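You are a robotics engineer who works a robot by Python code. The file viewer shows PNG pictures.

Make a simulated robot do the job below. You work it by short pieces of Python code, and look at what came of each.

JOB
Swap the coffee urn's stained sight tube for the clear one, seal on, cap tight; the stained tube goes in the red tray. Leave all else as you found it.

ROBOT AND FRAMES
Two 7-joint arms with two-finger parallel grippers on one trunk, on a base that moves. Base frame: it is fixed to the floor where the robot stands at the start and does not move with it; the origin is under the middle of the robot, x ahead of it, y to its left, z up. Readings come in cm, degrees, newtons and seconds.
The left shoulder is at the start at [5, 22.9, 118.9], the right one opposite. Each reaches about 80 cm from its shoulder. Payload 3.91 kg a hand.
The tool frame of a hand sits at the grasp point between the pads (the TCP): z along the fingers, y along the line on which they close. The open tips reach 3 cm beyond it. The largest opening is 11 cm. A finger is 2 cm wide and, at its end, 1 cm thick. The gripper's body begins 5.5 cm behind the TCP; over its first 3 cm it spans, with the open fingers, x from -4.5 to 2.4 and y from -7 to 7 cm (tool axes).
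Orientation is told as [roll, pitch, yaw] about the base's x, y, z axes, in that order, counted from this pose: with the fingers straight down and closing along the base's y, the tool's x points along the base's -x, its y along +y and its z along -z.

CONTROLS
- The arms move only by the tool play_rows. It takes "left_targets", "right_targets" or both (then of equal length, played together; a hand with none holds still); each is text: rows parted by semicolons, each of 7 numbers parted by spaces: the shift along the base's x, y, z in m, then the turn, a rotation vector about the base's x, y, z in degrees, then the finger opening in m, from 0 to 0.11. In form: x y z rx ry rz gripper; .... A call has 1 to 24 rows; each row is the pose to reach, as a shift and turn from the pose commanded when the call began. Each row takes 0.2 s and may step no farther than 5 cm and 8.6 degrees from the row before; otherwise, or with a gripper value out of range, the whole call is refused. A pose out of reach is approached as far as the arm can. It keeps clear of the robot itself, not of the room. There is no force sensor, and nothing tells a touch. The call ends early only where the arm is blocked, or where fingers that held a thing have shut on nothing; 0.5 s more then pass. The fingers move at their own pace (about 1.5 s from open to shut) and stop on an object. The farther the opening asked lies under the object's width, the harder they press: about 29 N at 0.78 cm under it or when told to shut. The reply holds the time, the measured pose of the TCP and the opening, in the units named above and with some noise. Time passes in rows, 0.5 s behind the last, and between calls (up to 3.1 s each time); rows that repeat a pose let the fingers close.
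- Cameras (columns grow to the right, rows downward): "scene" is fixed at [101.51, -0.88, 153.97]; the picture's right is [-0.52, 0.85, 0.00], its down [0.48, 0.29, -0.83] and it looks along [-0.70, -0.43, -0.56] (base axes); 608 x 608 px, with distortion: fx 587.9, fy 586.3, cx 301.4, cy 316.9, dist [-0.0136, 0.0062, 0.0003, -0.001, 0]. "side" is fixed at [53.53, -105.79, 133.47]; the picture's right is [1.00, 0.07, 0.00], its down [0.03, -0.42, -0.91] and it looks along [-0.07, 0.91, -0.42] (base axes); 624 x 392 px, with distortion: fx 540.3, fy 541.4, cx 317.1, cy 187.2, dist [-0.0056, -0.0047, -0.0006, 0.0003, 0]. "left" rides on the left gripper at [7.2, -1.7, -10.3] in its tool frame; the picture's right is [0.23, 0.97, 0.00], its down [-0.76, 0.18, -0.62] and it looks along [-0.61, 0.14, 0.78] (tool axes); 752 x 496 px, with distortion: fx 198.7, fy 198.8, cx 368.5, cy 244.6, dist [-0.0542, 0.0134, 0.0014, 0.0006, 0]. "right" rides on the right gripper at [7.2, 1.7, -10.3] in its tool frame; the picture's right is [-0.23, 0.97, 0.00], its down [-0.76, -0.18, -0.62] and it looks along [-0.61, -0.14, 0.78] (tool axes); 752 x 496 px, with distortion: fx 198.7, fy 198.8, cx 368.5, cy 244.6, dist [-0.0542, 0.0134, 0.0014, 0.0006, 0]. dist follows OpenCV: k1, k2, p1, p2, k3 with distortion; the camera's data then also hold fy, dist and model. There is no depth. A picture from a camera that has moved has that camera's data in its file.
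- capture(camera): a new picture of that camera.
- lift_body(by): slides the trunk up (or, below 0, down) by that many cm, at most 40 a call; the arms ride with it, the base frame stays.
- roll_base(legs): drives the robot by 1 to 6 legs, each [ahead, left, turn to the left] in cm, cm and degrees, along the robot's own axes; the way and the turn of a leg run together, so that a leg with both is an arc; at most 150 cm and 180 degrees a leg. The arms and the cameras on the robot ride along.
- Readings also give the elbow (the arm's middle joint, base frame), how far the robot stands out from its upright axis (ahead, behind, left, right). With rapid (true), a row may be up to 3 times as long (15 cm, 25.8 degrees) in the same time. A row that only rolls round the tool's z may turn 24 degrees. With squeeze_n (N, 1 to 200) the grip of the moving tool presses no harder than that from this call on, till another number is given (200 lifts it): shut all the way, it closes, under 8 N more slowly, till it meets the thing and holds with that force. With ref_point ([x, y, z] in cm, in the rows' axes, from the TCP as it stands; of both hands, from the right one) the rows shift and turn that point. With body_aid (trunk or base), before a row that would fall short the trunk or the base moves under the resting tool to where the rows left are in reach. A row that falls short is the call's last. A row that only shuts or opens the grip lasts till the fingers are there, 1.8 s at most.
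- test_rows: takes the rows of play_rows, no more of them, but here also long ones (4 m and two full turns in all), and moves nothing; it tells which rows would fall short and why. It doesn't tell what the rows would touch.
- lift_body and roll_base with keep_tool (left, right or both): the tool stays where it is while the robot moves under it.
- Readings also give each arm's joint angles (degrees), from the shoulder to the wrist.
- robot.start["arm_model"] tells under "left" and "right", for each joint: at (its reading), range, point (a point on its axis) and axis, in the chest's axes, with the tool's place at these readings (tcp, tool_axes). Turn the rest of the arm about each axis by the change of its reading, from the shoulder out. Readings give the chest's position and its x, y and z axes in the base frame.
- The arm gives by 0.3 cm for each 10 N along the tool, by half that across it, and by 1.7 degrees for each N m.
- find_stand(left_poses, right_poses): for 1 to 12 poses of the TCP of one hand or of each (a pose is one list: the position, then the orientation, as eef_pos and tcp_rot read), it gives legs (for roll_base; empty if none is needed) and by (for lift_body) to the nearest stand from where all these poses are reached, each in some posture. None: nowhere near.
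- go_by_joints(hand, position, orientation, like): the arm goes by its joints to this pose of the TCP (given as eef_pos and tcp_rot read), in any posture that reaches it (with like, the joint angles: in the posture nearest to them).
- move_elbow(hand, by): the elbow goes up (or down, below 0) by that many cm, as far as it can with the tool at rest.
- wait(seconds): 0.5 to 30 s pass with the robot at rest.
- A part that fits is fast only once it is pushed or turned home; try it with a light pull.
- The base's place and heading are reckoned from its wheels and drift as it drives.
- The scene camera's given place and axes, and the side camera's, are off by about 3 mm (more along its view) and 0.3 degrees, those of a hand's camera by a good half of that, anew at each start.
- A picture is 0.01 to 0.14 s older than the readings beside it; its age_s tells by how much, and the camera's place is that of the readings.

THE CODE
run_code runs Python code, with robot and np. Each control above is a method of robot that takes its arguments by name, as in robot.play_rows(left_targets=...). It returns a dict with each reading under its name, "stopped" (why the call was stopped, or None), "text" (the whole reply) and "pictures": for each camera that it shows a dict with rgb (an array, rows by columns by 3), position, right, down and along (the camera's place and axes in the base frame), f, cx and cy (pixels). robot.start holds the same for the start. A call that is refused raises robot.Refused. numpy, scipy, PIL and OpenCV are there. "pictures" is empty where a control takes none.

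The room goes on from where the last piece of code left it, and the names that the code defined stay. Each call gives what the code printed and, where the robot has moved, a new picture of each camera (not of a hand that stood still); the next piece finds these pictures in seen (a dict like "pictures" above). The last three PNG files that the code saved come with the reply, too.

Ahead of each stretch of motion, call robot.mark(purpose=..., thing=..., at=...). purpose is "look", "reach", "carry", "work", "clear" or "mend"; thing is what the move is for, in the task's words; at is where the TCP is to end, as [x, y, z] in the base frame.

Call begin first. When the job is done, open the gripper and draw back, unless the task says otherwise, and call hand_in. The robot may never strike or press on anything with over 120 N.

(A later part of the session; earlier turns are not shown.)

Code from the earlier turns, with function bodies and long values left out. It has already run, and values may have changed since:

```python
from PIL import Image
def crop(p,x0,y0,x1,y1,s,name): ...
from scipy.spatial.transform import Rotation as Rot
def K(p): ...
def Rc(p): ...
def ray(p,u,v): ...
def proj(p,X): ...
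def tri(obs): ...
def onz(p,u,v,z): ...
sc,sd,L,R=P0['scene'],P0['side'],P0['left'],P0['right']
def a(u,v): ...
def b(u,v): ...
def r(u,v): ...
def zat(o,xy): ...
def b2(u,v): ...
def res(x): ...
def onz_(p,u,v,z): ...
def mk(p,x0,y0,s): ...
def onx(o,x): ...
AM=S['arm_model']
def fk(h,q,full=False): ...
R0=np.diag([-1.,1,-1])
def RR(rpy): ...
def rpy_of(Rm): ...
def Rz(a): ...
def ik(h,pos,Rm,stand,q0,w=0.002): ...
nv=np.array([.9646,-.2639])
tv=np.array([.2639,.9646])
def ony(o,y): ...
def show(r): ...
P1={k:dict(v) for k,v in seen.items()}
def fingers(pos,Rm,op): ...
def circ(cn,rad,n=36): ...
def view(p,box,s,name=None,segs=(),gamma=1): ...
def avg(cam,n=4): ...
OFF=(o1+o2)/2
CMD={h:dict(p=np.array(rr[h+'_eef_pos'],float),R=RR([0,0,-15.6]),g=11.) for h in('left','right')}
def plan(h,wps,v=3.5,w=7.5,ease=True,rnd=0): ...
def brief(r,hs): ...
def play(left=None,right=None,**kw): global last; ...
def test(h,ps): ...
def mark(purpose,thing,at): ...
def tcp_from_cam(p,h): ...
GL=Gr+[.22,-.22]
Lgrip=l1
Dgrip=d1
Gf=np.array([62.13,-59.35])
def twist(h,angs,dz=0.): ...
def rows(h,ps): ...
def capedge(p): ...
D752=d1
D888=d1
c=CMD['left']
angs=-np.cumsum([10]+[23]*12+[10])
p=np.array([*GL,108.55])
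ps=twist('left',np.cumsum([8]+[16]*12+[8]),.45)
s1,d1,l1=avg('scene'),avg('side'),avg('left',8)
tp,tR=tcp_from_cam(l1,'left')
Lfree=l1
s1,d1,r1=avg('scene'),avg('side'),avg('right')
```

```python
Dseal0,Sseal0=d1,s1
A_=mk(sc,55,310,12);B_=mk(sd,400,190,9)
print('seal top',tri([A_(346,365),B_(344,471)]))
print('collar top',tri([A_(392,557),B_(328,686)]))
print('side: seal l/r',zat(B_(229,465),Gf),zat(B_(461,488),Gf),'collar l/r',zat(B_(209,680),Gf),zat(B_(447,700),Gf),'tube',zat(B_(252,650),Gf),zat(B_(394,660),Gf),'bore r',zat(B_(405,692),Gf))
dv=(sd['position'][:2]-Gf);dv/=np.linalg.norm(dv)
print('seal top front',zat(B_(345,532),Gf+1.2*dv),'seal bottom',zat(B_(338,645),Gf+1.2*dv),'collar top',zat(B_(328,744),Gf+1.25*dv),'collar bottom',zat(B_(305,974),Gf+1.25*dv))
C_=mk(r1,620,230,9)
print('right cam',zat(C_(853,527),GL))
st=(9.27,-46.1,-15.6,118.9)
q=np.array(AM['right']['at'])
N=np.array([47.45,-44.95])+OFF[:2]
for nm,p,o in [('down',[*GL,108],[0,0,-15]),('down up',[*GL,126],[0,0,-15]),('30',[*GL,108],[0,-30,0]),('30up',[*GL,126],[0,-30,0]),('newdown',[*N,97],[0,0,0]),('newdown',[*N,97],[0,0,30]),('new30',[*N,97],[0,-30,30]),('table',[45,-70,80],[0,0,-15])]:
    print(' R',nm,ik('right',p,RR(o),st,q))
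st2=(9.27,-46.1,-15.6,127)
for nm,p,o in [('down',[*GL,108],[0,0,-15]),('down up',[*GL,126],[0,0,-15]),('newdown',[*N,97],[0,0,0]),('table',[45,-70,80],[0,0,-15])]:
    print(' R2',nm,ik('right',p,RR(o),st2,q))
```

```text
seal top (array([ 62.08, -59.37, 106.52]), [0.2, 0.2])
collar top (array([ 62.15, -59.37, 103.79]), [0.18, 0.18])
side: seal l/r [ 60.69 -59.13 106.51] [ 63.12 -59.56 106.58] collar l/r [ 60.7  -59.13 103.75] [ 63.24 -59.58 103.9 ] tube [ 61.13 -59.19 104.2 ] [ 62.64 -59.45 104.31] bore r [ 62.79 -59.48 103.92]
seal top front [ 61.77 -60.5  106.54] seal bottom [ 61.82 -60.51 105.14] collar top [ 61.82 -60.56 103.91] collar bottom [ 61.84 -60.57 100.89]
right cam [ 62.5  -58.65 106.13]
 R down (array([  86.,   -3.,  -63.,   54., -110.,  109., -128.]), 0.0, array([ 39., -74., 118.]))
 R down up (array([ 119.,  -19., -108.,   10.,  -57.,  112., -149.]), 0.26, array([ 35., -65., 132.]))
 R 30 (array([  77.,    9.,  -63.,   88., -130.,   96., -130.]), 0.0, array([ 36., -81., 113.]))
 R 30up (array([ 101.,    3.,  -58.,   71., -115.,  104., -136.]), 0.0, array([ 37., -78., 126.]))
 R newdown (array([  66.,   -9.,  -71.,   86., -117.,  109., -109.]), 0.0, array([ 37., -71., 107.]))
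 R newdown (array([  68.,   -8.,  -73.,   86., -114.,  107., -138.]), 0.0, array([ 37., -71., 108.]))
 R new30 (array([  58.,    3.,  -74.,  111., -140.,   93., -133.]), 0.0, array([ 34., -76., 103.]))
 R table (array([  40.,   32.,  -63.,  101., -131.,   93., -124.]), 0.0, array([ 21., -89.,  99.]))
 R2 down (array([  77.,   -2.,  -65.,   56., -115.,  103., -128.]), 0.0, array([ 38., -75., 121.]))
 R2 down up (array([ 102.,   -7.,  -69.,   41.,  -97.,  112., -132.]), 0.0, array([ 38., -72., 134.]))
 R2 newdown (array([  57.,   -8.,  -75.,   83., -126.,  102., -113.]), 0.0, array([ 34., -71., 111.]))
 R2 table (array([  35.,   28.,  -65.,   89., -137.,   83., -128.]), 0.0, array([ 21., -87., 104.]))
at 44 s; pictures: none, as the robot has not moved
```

```python
def Ry(a): return Rot.from_euler('y',a,degrees=True).as_matrix()
def RT(az,th): return Rz(az)@Ry(-th)@Rz(180)@R0   # tilted, camera on top
def W(n,t,z): return np.r_[n*nv+t*tv,z]
TRAY=np.array([49.2,-101.6])+OFF[:2]
def tcp_for(pt,Rm,s=1.2): return np.array(pt)-Rm[:,2]*(3-s)
for th in (45,55,65):
  for az in (0,15,30):
    q=np.array([67,13,-63,100,-144,84,50.])
    print(th,az,ik('right',tcp_for([*GL,105.4],RT(az,th)),RT(az,th),st,q)[:2],ik('right',tcp_for([*GL,124],RT(az,th)),RT(az,th),st,q)[:2],ik('right',tcp_for([*N,94.6],RT(az+30,th)),RT(az+30,th),st,q)[:2],ik('right',tcp_for([*N,124],RT(az+30,th)),RT(az+30,th),st,q)[:2])
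  Rt=Rz(-105.3)@Ry(-(90-th))@R0
  tube_t=RT(0,th).T@np.array([0,0,-1.]);print('tube dir',(Rt@tube_t).round(2),ik('right',tcp_for([*(TRAY+8.7*tv),78.2],Rt),Rt,st,np.array([49,25,-67,66,-140,80,-20.])))
th=55;Rt=Rz(-105.3)@Ry(-(90-th))@R0
seq=[([*GL,112],RR([0,0,-15.6])),([*GL,108.3],RR([0,0,-15.6])),([*GL,112],RR([0,0,-15.6])),(W(62,-56,105),RR([0,0,-50])),(W(62,-56,79.5),RR([0,0,-100])),
(tcp_for([*GL,105.4],RT(15,th),-6),RT(15,th)),(tcp_for([*GL,105.4],RT(15,th)),RT(15,th)),(tcp_for([*GL,124],RT(15,th)),RT(15,th)),(tcp_for([*(TRAY+8.7*tv),90],Rt),Rt),(tcp_for([*(TRAY+8.7*tv),78.2],Rt),Rt),(tcp_for([*(TRAY+8.7*tv),88],Rt),Rt),
(tcp_for([*N,94.6],RT(45,th),-6),RT(45,th)),(tcp_for([*N,94.6],RT(45,th)),RT(45,th)),(tcp_for([*N,102],RT(45,th)),RT(45,th)),(tcp_for([*GL,124],RT(15,th)),RT(15,th))]
test('right',[(np.array(p,float),Rm,4) for p,Rm in seq])
```

```text
45 0 (array([  68.,   14.,  -63.,  102., -147.,   90.,   55.]), 0.0) (array([  90.,    7.,  -52.,   90., -132.,  103.,   49.]), 0.0) (array([  54.,   11.,  -81.,  120., -157.,   81.,   53.]), 0.0) (array([  90.,   -3.,  -50.,  111., -119.,  106.,   52.]), 0.0)
45 15 (array([  67.,   19.,  -61.,  103., -138.,   80.,   40.]), 0.0) (array([  88.,   11.,  -49.,   91., -124.,   96.,   35.]), 0.0) (array([  56.,   16.,  -79.,  119., -145.,   68.,   36.]), 0.0) (array([  87.,    1.,  -47.,  110., -111.,   98.,   37.]), 0.0)
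45 30 (array([  66.,   22.,  -58.,  101., -126.,   73.,   21.]), 0.0) (array([  86.,   13.,  -45.,   89., -115.,   92.,   18.]), 0.0) (array([  56.,   19.,  -76.,  115., -129.,   61.,   14.]), 0.0) (array([  83.,    1.,  -43.,  106., -103.,   95.,   20.]), 0.0)
tube dir [-0.26 -0.96  0.  ] (array([  59.,   24.,  -84.,   60., -146.,   99.,  -49.]), 0.0, array([ 29., -87., 104.]))
55 0 (array([  64.,   16.,  -66.,  108., -159.,   85.,   59.]), 0.0) (array([  87.,   10.,  -54.,   99., -140.,   98.,   52.]), 0.0) (array([  98.,    3., -120.,  123., -161.,   62.,  106.]), 0.77) (array([  86.,   -0.,  -51.,  119., -127.,  101.,   54.]), 0.0)
55 15 (array([  63.,   23.,  -62.,  109., -148.,   72.,   44.]), 0.0) (array([  84.,   15.,  -50.,  100., -130.,   89.,   38.]), 0.0) (array([  51.,   21.,  -80.,  122., -156.,   58.,   39.]), 0.0) (array([  83.,    5.,  -48.,  117., -118.,   90.,   39.]), 0.0)
55 30 (array([  62.,   27.,  -59.,  106., -132.,   61.,   24.]), 0.0) (array([  81.,   17.,  -45.,   97., -119.,   82.,   21.]), 0.0) (array([  55.,   24.,  -79.,  117., -134.,   46.,   16.]), 0.0) (array([  78.,    6.,  -43.,  113., -107.,   86.,   20.]), 0.0)
tube dir [-0.26 -0.96 -0.  ] (array([  58.,   29.,  -79.,   65., -141.,   95.,  -52.]), 0.0, array([ 27., -89., 104.]))
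65 0 (array([  86.,   22.,  -95.,  112., -161.,   74.,   87.]), 0.0) (array([  83.,   12.,  -56.,  106., -150.,   93.,   54.]), 0.0) (array([ 119.,  -20., -134.,  123., -161.,   66.,  142.]), 3.34) (array([  82.,    2.,  -54.,  125., -138.,   96.,   55.]), 0.0)
65 15 (array([  58.,   25.,  -63.,  113., -160.,   64.,   49.]), 0.0) (array([  80.,   18.,  -51.,  107., -138.,   81.,   42.]), 0.0) (array([  21.,   15.,  -58.,  122., -161.,   54.,   10.]), 0.01) (array([  78.,    8.,  -49.,  124., -126.,   82.,   41.]), 0.0)
65 30 (array([  59.,   31.,  -62.,  109., -140.,   49.,   29.]), 0.0) (array([  76.,   21.,  -45.,  104., -124.,   72.,   23.]), 0.0) (array([  55.,   28.,  -85.,  117., -143.,   30.,   22.]), 0.0) (array([  73.,   10.,  -44.,  119., -111.,   75.,   20.]), 0.0)
tube dir [-0.26 -0.96  0.  ] (array([  57.,   34.,  -74.,   68., -135.,   91.,  -55.]), 0.0, array([ 26., -91., 105.]))
right hand would fall short: row 1, 2, 3, 4 (row 1: the arm would meet the other arm; short by 7.4 cm and 0.0 degrees; another posture of the arm reaches the last pose; with body_aid the robot looks for a place from which the rows are in reach)
at 44 s; pictures: scene, side
```

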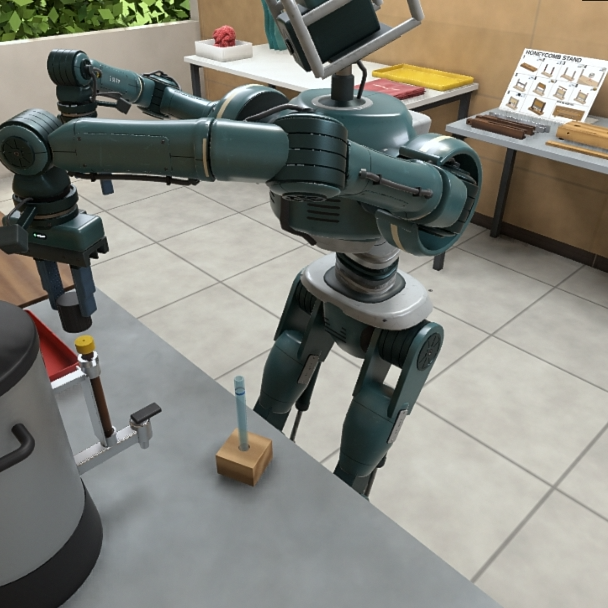

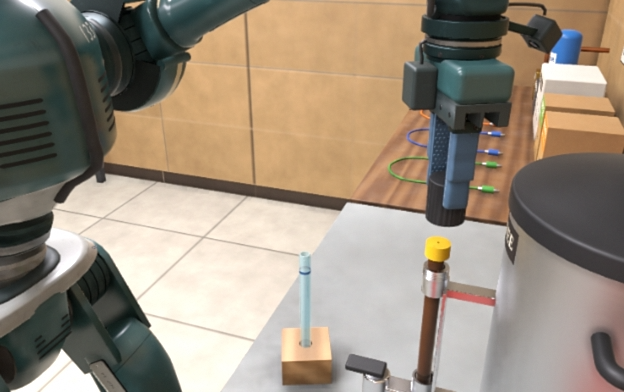

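```python
GR=np.array([62.42,-58.52])
pl=plan('left',[([55,-21,114.5],RR([0,0,-148]),None)],v=3.2)
pr=plan('right',[([*GR,111.2],RR([0,0,-15.6]),4.2)],v=3.5)
print(robot.test_rows(left_targets=rows('left',pl+[pl[-1]]*(len(pr)-len(pl))),right_targets=rows('right',pr))['text'])
mark('reach','seal',[*GR,108.3])
r_=play(left=pl,right=pr)
s1,d1,r1=avg('scene'),avg('side'),avg('right',8)
tp,tR=tcp_from_cam(r1,'right');print(tp,rpy_of(tR))
fs=fingers(np.r_[Gf,111.3],CMD['right']['R'],4.2)+[circ([*Gf,106.52],1.2)]
view(s1,(45,280,125,380),10,'a.png',fs);view(d1,(400,190,480,300),10,'b.png',fs)
view(r1,(300,140,440,260),8,'c.png',fingers(tp,tR,4.2)+[circ(tp+[0,0,-4.8],1.2)],gamma=.8)
```

```text
every row is in reach
t 47.9 stopped None chest [9.18, -46.15, 118.93]
  left [54.95, -20.85, 114.53] [-0.1, 0.0, -148.1] 3.6 | cmd [ 55.  -21.  114.5] [   0.    0. -148.] | q [142.6, 72.7, -123.2, 110.6, -70.5, 101.6, 82.9] el [35.1, 0.86, 126.99]
  right [62.51, -58.45, 111.19] [0.0, -0.1, -15.9] 4.1 | cmd [ 62.42 -58.52 111.2 ] [  0.    0.  -15.6] | q [100.1, -1.7, -84.2, 50.9, -85.7, 100.5, -126.3] el [37.97, -74.99, 124.5]
[ 62.42265904 -58.3799097  111.34936843] [ -0.05384955  -0.14112992 -15.86632247]
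at 48 s; pictures: scene, right, left, side, a.png, b.png, c.png
```

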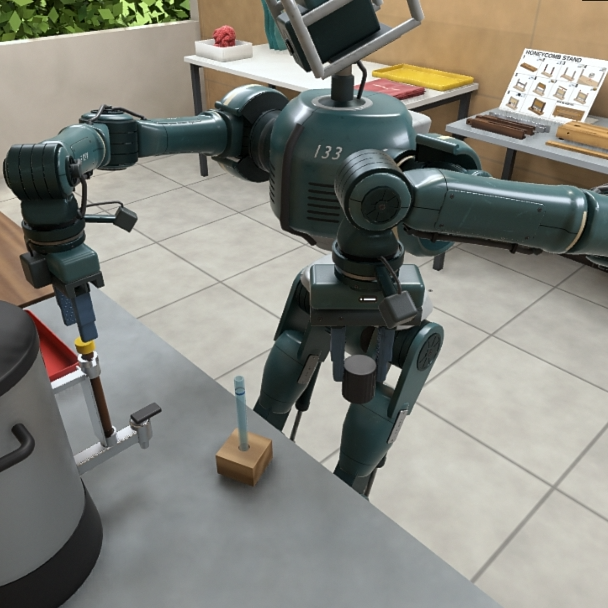

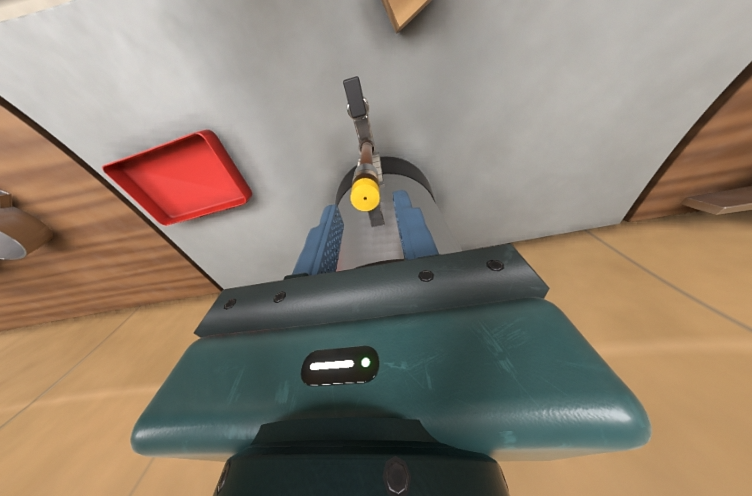

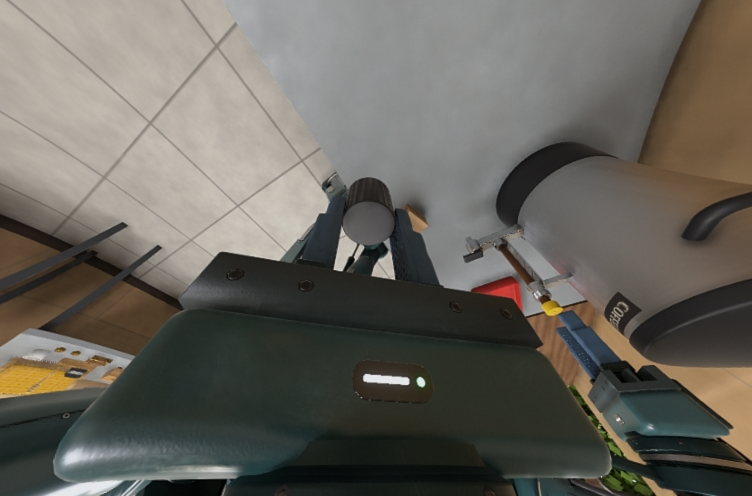

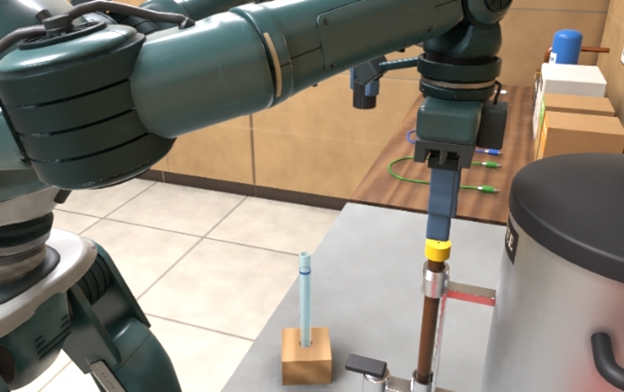

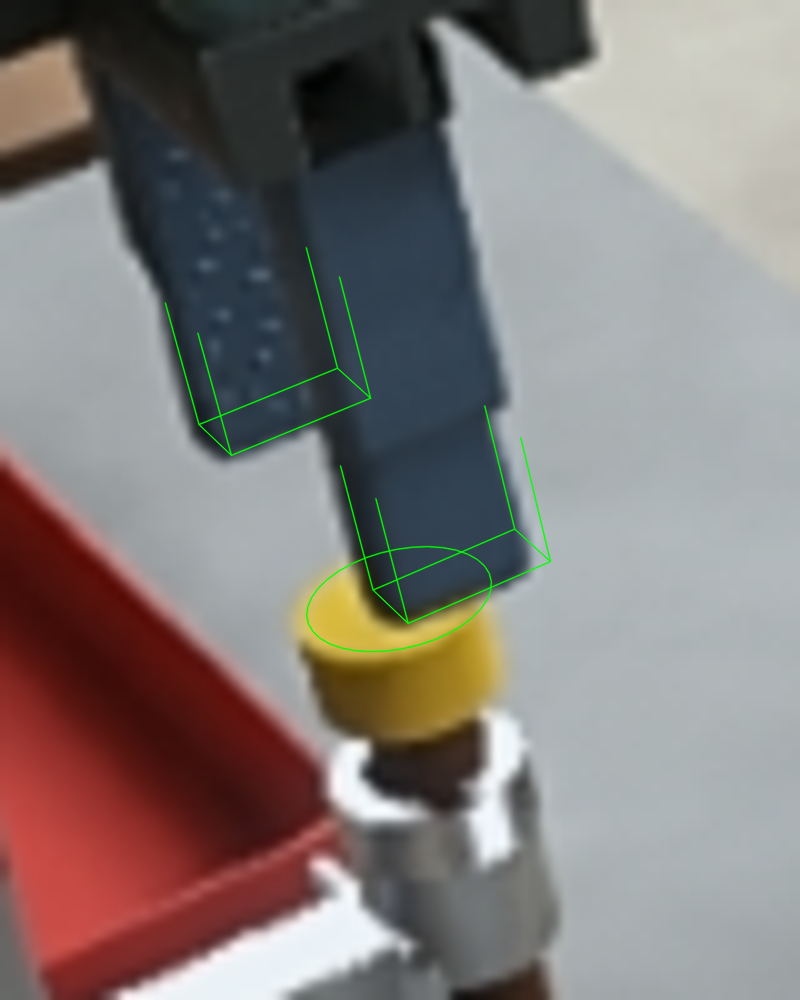

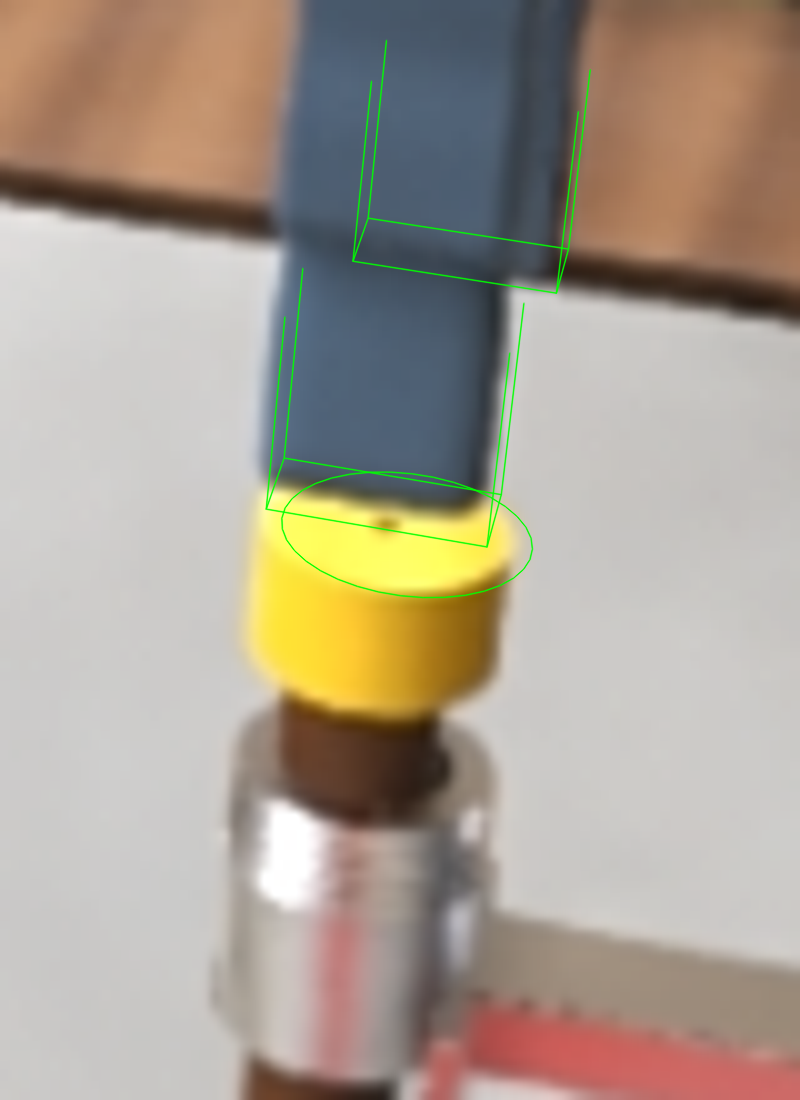

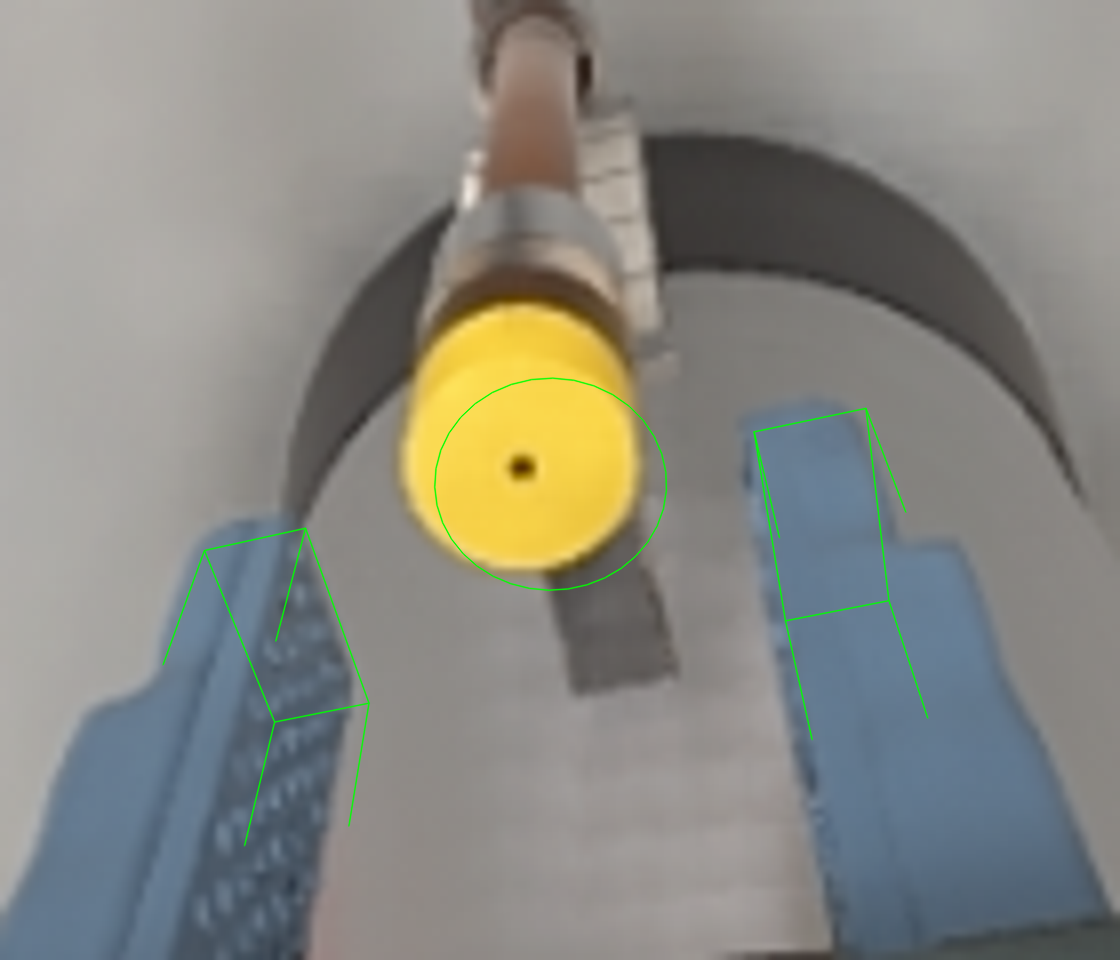

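```python
Rhover0=r1
GS=GR+[-.08,-.15]
ps=plan('right',[([*GS,108.2],None,3.4)],v=1.5);ps+=[(ps[-1][0],ps[-1][1],0)]
r_=play(right=ps,squeeze_n=15)
Sg,Dg,Rg=avg('scene'),avg('side'),avg('right',8)
mark('carry','seal',[*GS,110.7])
r_=play(right=plan('right',[([*GS,110.7],None,None)],v=.7))
s1,d1,r1=avg('scene'),avg('side'),avg('right',8)
Image.fromarray(np.hstack([view(p,(55,300,115,390),10,gamma=.8) for p in(Sg,s1)])).save('a.png')
Image.fromarray(np.hstack([view(p,(410,210,470,310),10,gamma=.8) for p in(Dg,d1)])).save('b.png')
Image.fromarray(np.hstack([view(p,(325,150,415,250),8,gamma=.8) for p in(Rg,r1)])).save('c.png')
```

```text
t 50.1 stopped None chest [9.18, -46.14, 118.93]
  right [62.43, -58.44, 108.37] [-0.1, -0.1, -15.8] 2.37 | cmd [ 62.34 -58.67 108.2 ] [  0.    0.  -15.6] | q [97.3, -0.4, -85.4, 53.7, -86.9, 97.9, -125.1] el [38.03, -75.59, 122.95]
t 51.5 stopped None chest [9.18, -46.14, 118.93]
  right [62.48, -58.44, 110.67] [-0.1, -0.1, -15.8] 2.36 | cmd [ 62.34 -58.67 110.7 ] [  0.    0.  -15.6] | q [99.6, -1.2, -84.4, 51.8, -85.9, 100.1, -126.0] el [38.12, -75.14, 124.39]
at 52 s; pictures: scene, right, side, a.png, b.png, c.png
```

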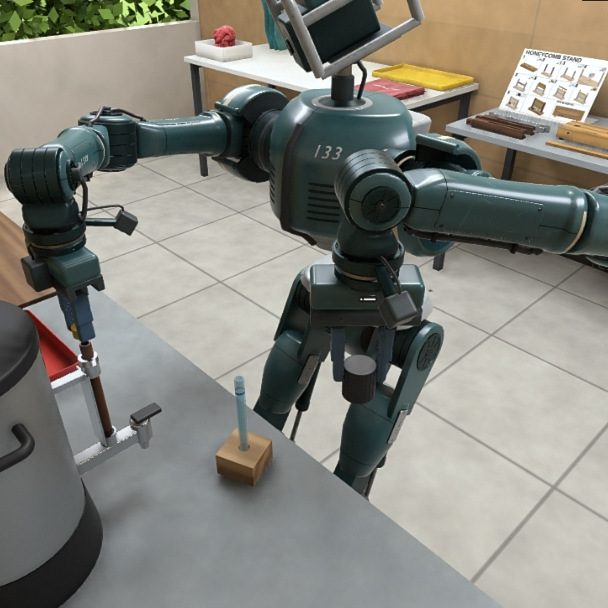

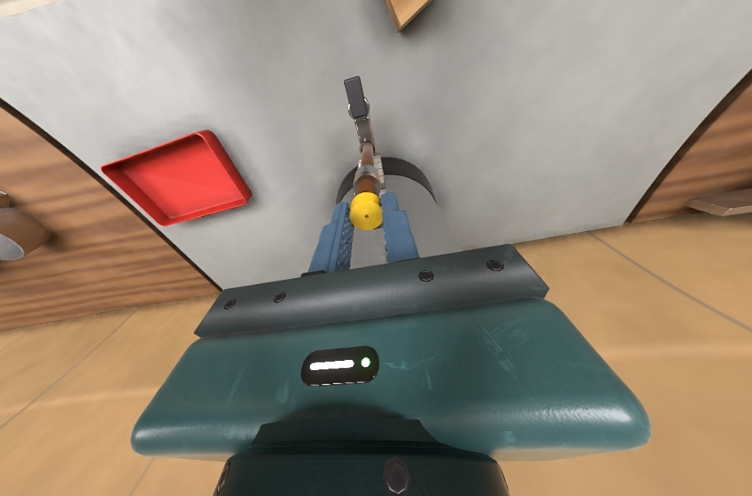

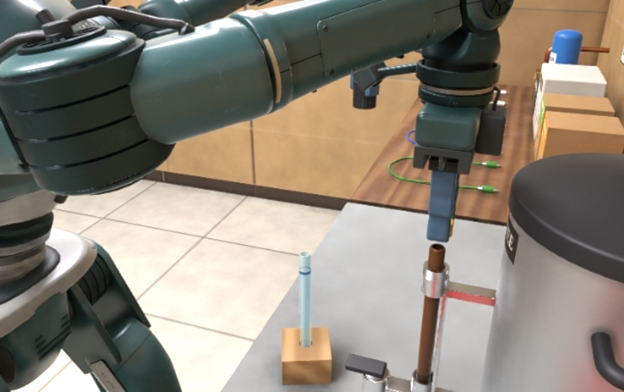

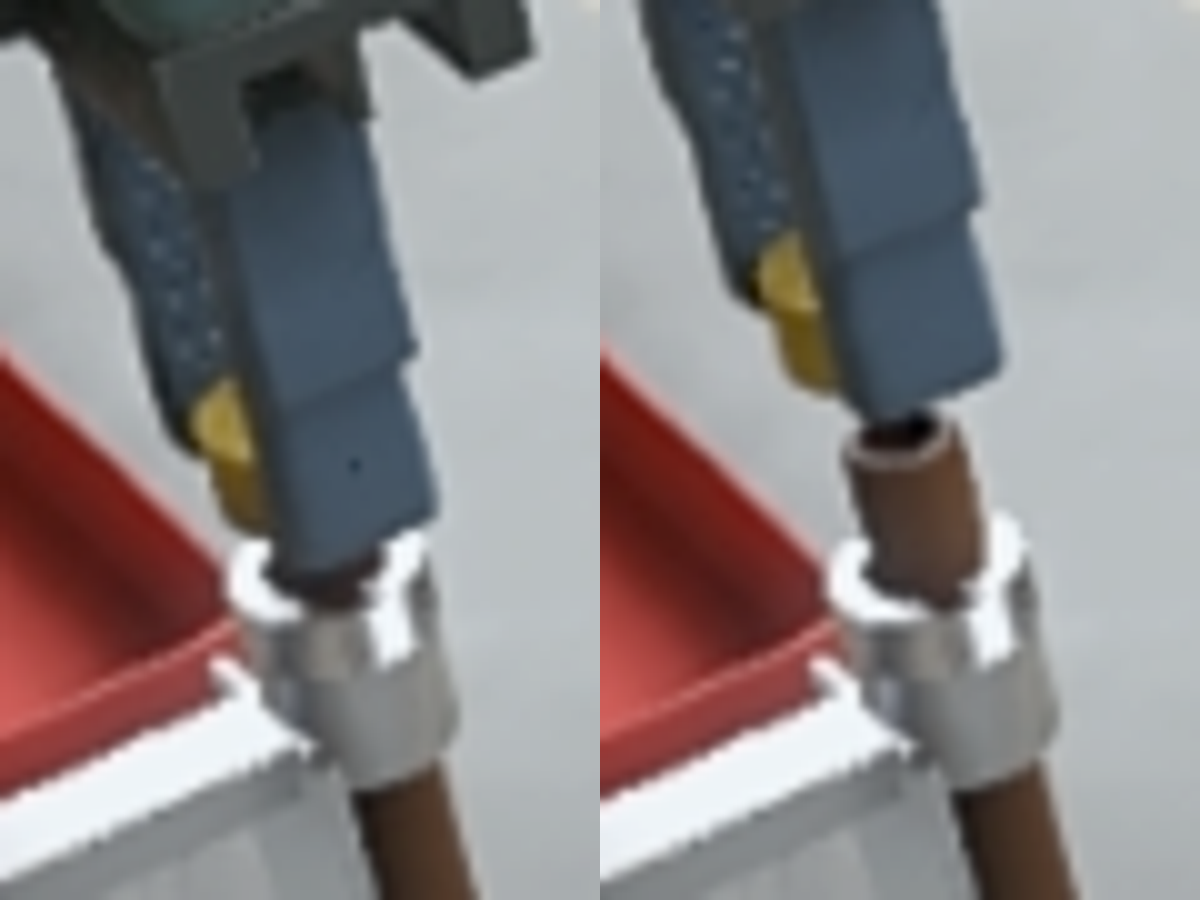

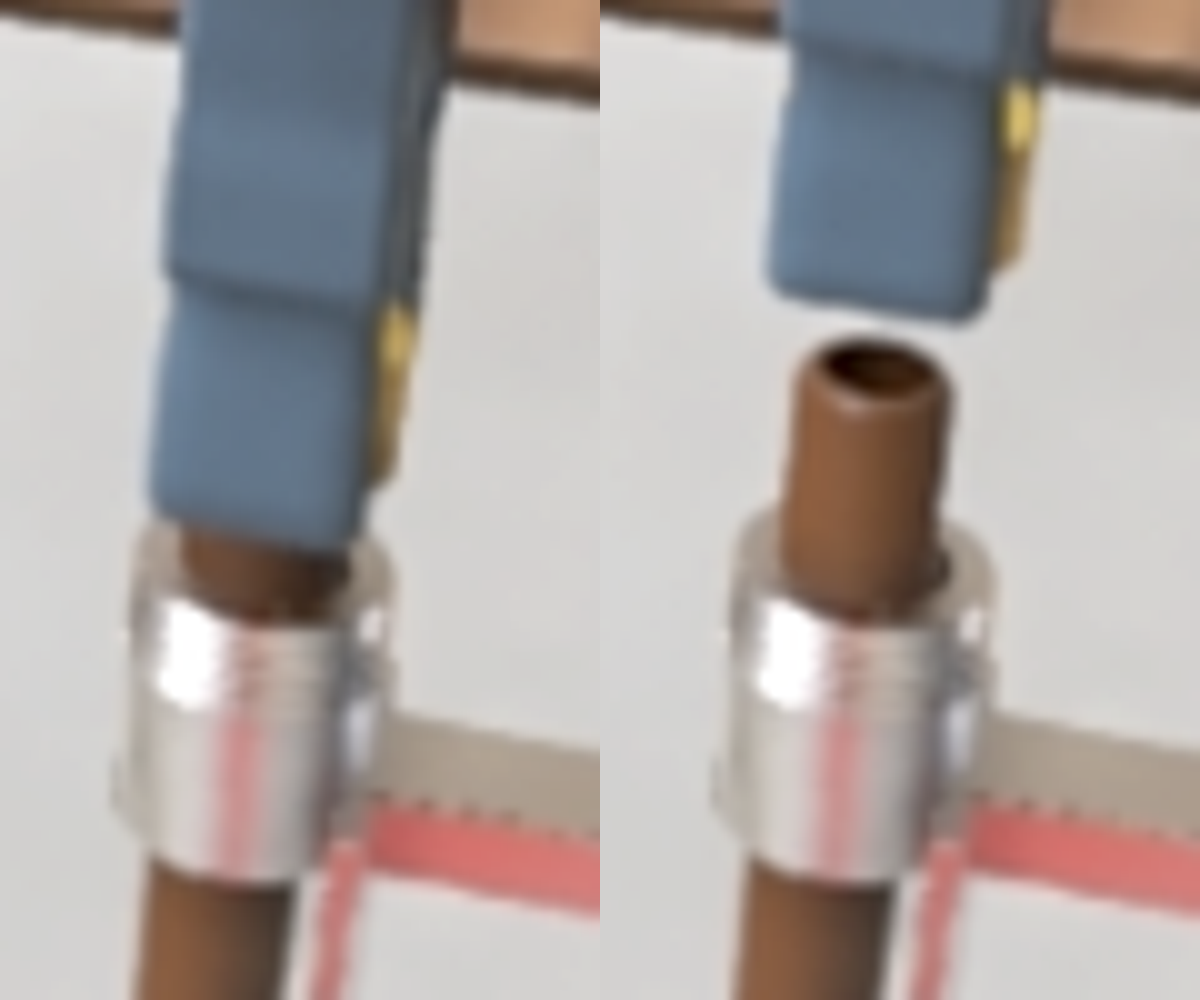

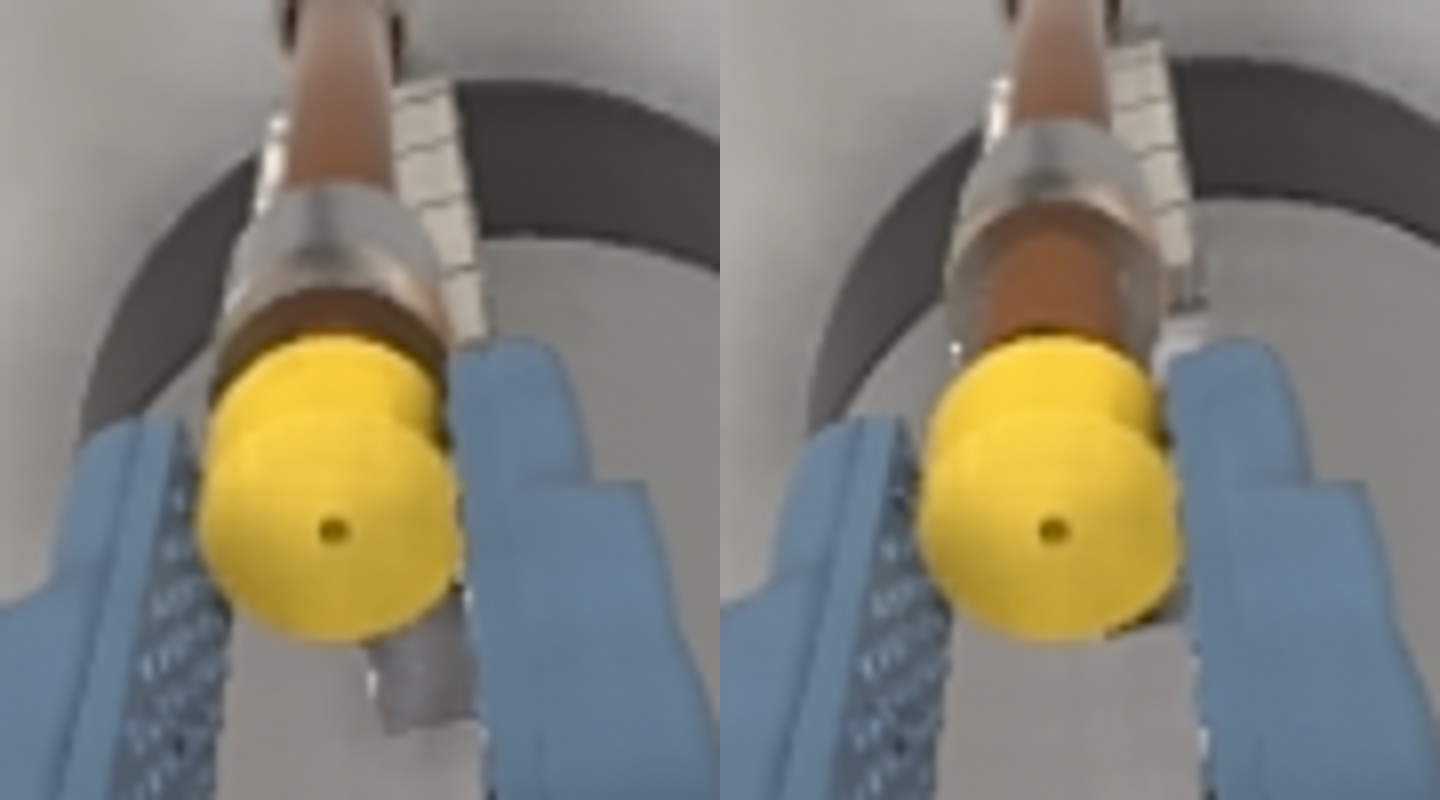

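```python
Sold,Dold,Rold=s1,d1,r1
print('old tube top',tri([mk(sc,55,300,10)(297,438),mk(sd,410,210,10)(277,370)]))
view(P1['right'],(595,45,752,145),7,'a.png')
view(Lgrip,(415,0,535,80),9,'b.png')
view(Lfree,(215,140,315,240),9,'c.png',gamma=.8)
```

```text
old tube top (array([ 62.09, -59.34, 105.97]), [0.21, 0.21])
at 52 s; pictures: a.png, b.png, c.png
```

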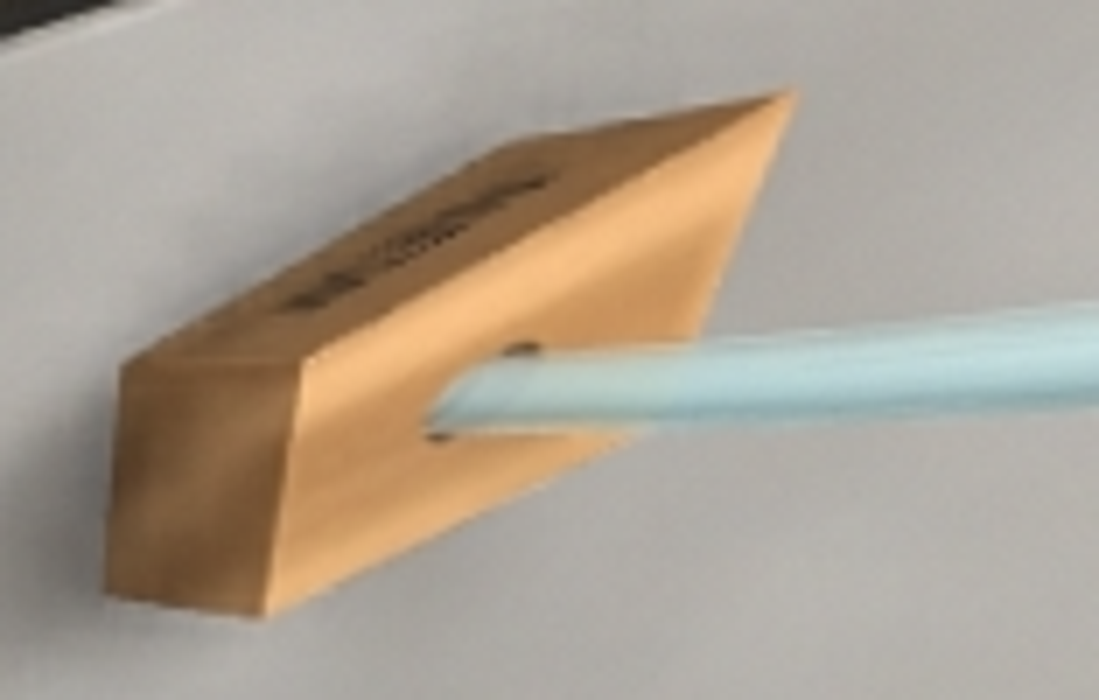

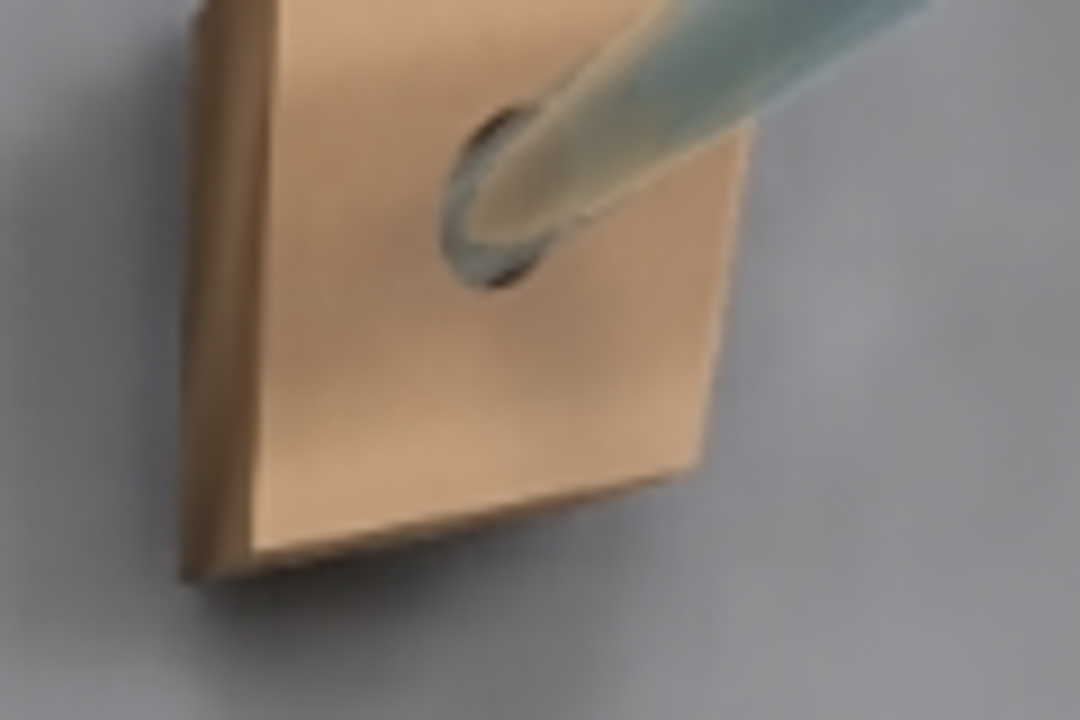

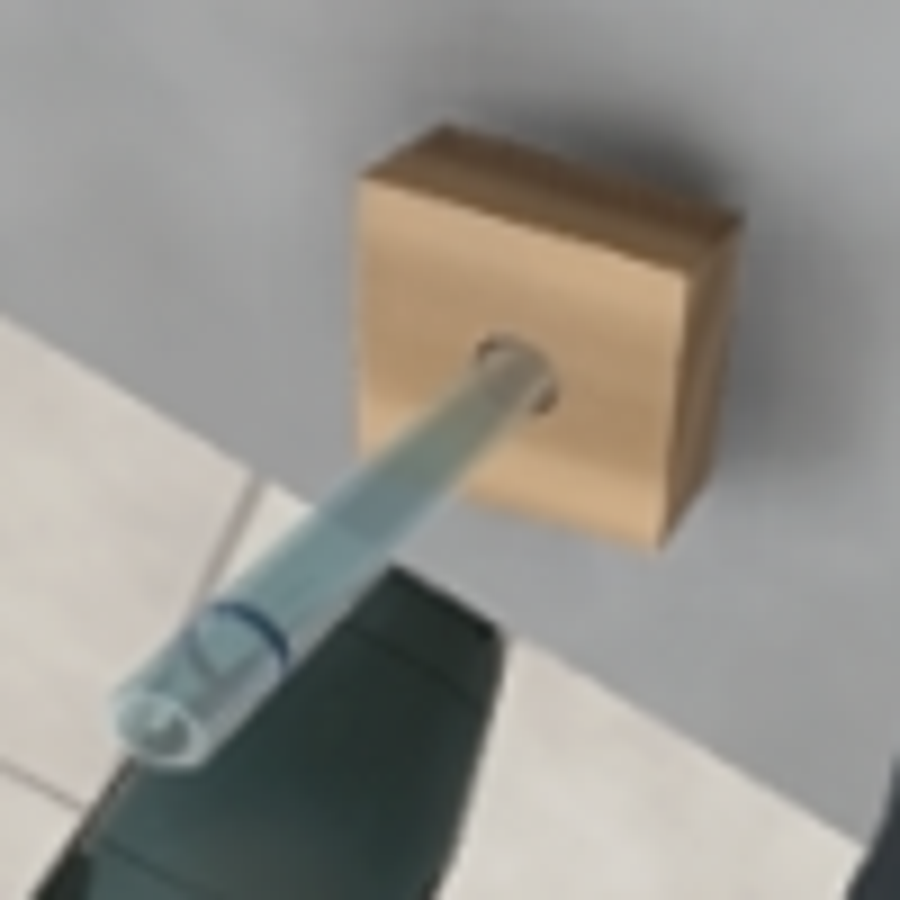

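```python
A_=mk(P1['right'],595,45,7);B_=mk(Lgrip,415,0,9);C_=mk(Lfree,215,140,9);D_=mk(P1['left'],360,135,7)
print('bottom',tri([A_(105,594),B_(180,582),C_(746,214),D_(490,322)]))
print('top',tri([A_(265,617),B_(252,551),C_(688,276),D_(520,373)]))
print('hole',tri([A_(483,392),B_(505,197),C_(516,375),D_(636,250)]))
print('tube top',tri([C_(157,730),D_(857,470)]))
PS=W(62,-55,79.1)
ps=plan('right',[(W(65,-50,109),RR([0,0,-45]),None),(PS+[0,0,3],RR([0,0,-100]),None)])
test('right',ps);print(len(ps),PS)
```

```text
bottom (array([ 51.57, -47.22,  76.26]), [0.19, 0.34, 0.34, 0.11])
top (array([ 51.57, -47.28,  80.73]), [0.2, 0.31, 0.36, 0.16])
hole (array([ 47.73, -44.24,  80.7 ]), [0.15, 0.3, 0.38, 0.15])
tube top (array([ 47.68, -44.34,  96.01]), [0.18, 0.18])
every row is in reach
14 [ 45.2907 -69.4148  79.1   ]
at 52 s; pictures: scene, side
```

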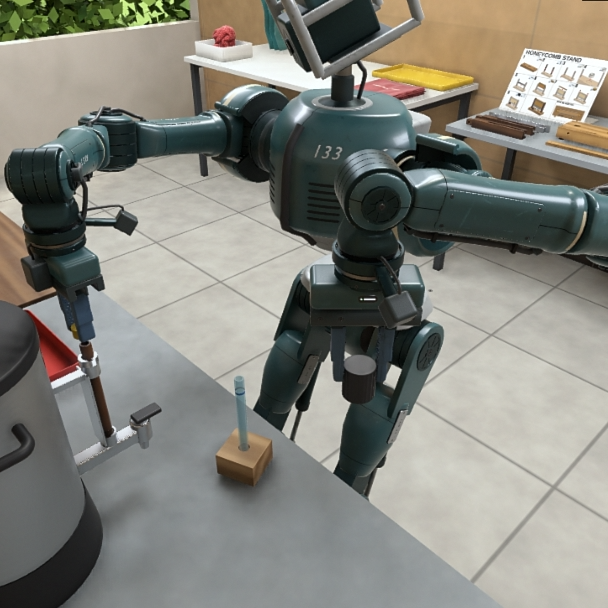

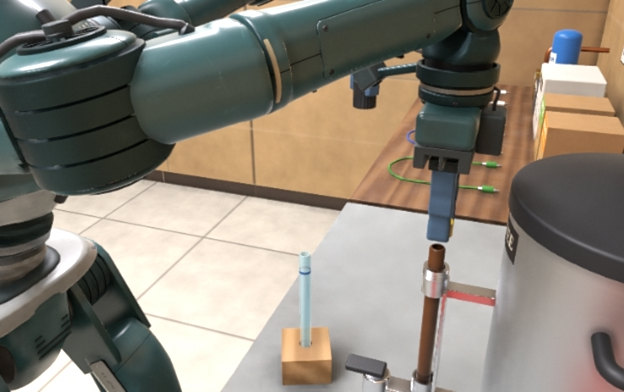

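```python
from scipy.special import comb
def bez(h,ctrl,R1=None,g1=None,n=24,start=None,r0=0.,r1=1.):
    c=start or CMD[h];Pn=np.array([c['p']]+[np.array(x,float) for x in ctrl]);k=len(Pn)-1
    R1=c['R'] if R1 is None else R1;g1=c['g'] if g1 is None else g1
    rv=Rot.from_matrix(R1@c['R'].T).as_rotvec();out=[]
    for u in np.linspace(0,1,n+1)[1:]:
        p=sum(comb(k,i)*u**i*(1-u)**(k-i)*Pn[i] for i in range(k+1));w=np.clip((u-r0)/(r1-r0),0,1)
        out.append((p,Rot.from_rotvec(rv*w).as_matrix()@c['R'],c['g']+(g1-c['g'])*u))
    return out
PS=W(60,-60,79.25);RS=RR([0,0,-100])
ps=plan('right',bez('right',[W(60,-56,112),PS+[0,0,22],PS+[0,0,1.5]],RS))
ps+=[(PS+[0,0,.6],RS,0),(PS,RS,0)]
test('right',ps)
mark('carry','seal',PS)
r_=play(right=ps)
s1,r1=avg('scene'),avg('right',8)
view(s1,(110,340,190,420),10,'a.png')
Image.fromarray(np.hstack([view(p,(325,150,415,250),8,gamma=.8) for p in(Rg,r1)])).save('c.png')
print(tcp_from_cam(r1,'right')[0])
```

```text
every row is in reach
t 55.4 stopped None chest [9.18, -46.14, 118.93]
  right [42.18, -73.57, 79.35] [0.0, 0.1, -100.0] 2.36 | cmd [ 42.04 -73.71  79.25] [   0.    0. -100.] | q [66.9, 43.4, -100.3, 105.4, -114.4, 70.1, -27.9] el [23.41, -94.11, 109.37]
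[ 42.14678683 -73.48182189  79.50567214]
at 55 s; pictures: scene, right, side, a.png, c.png
```

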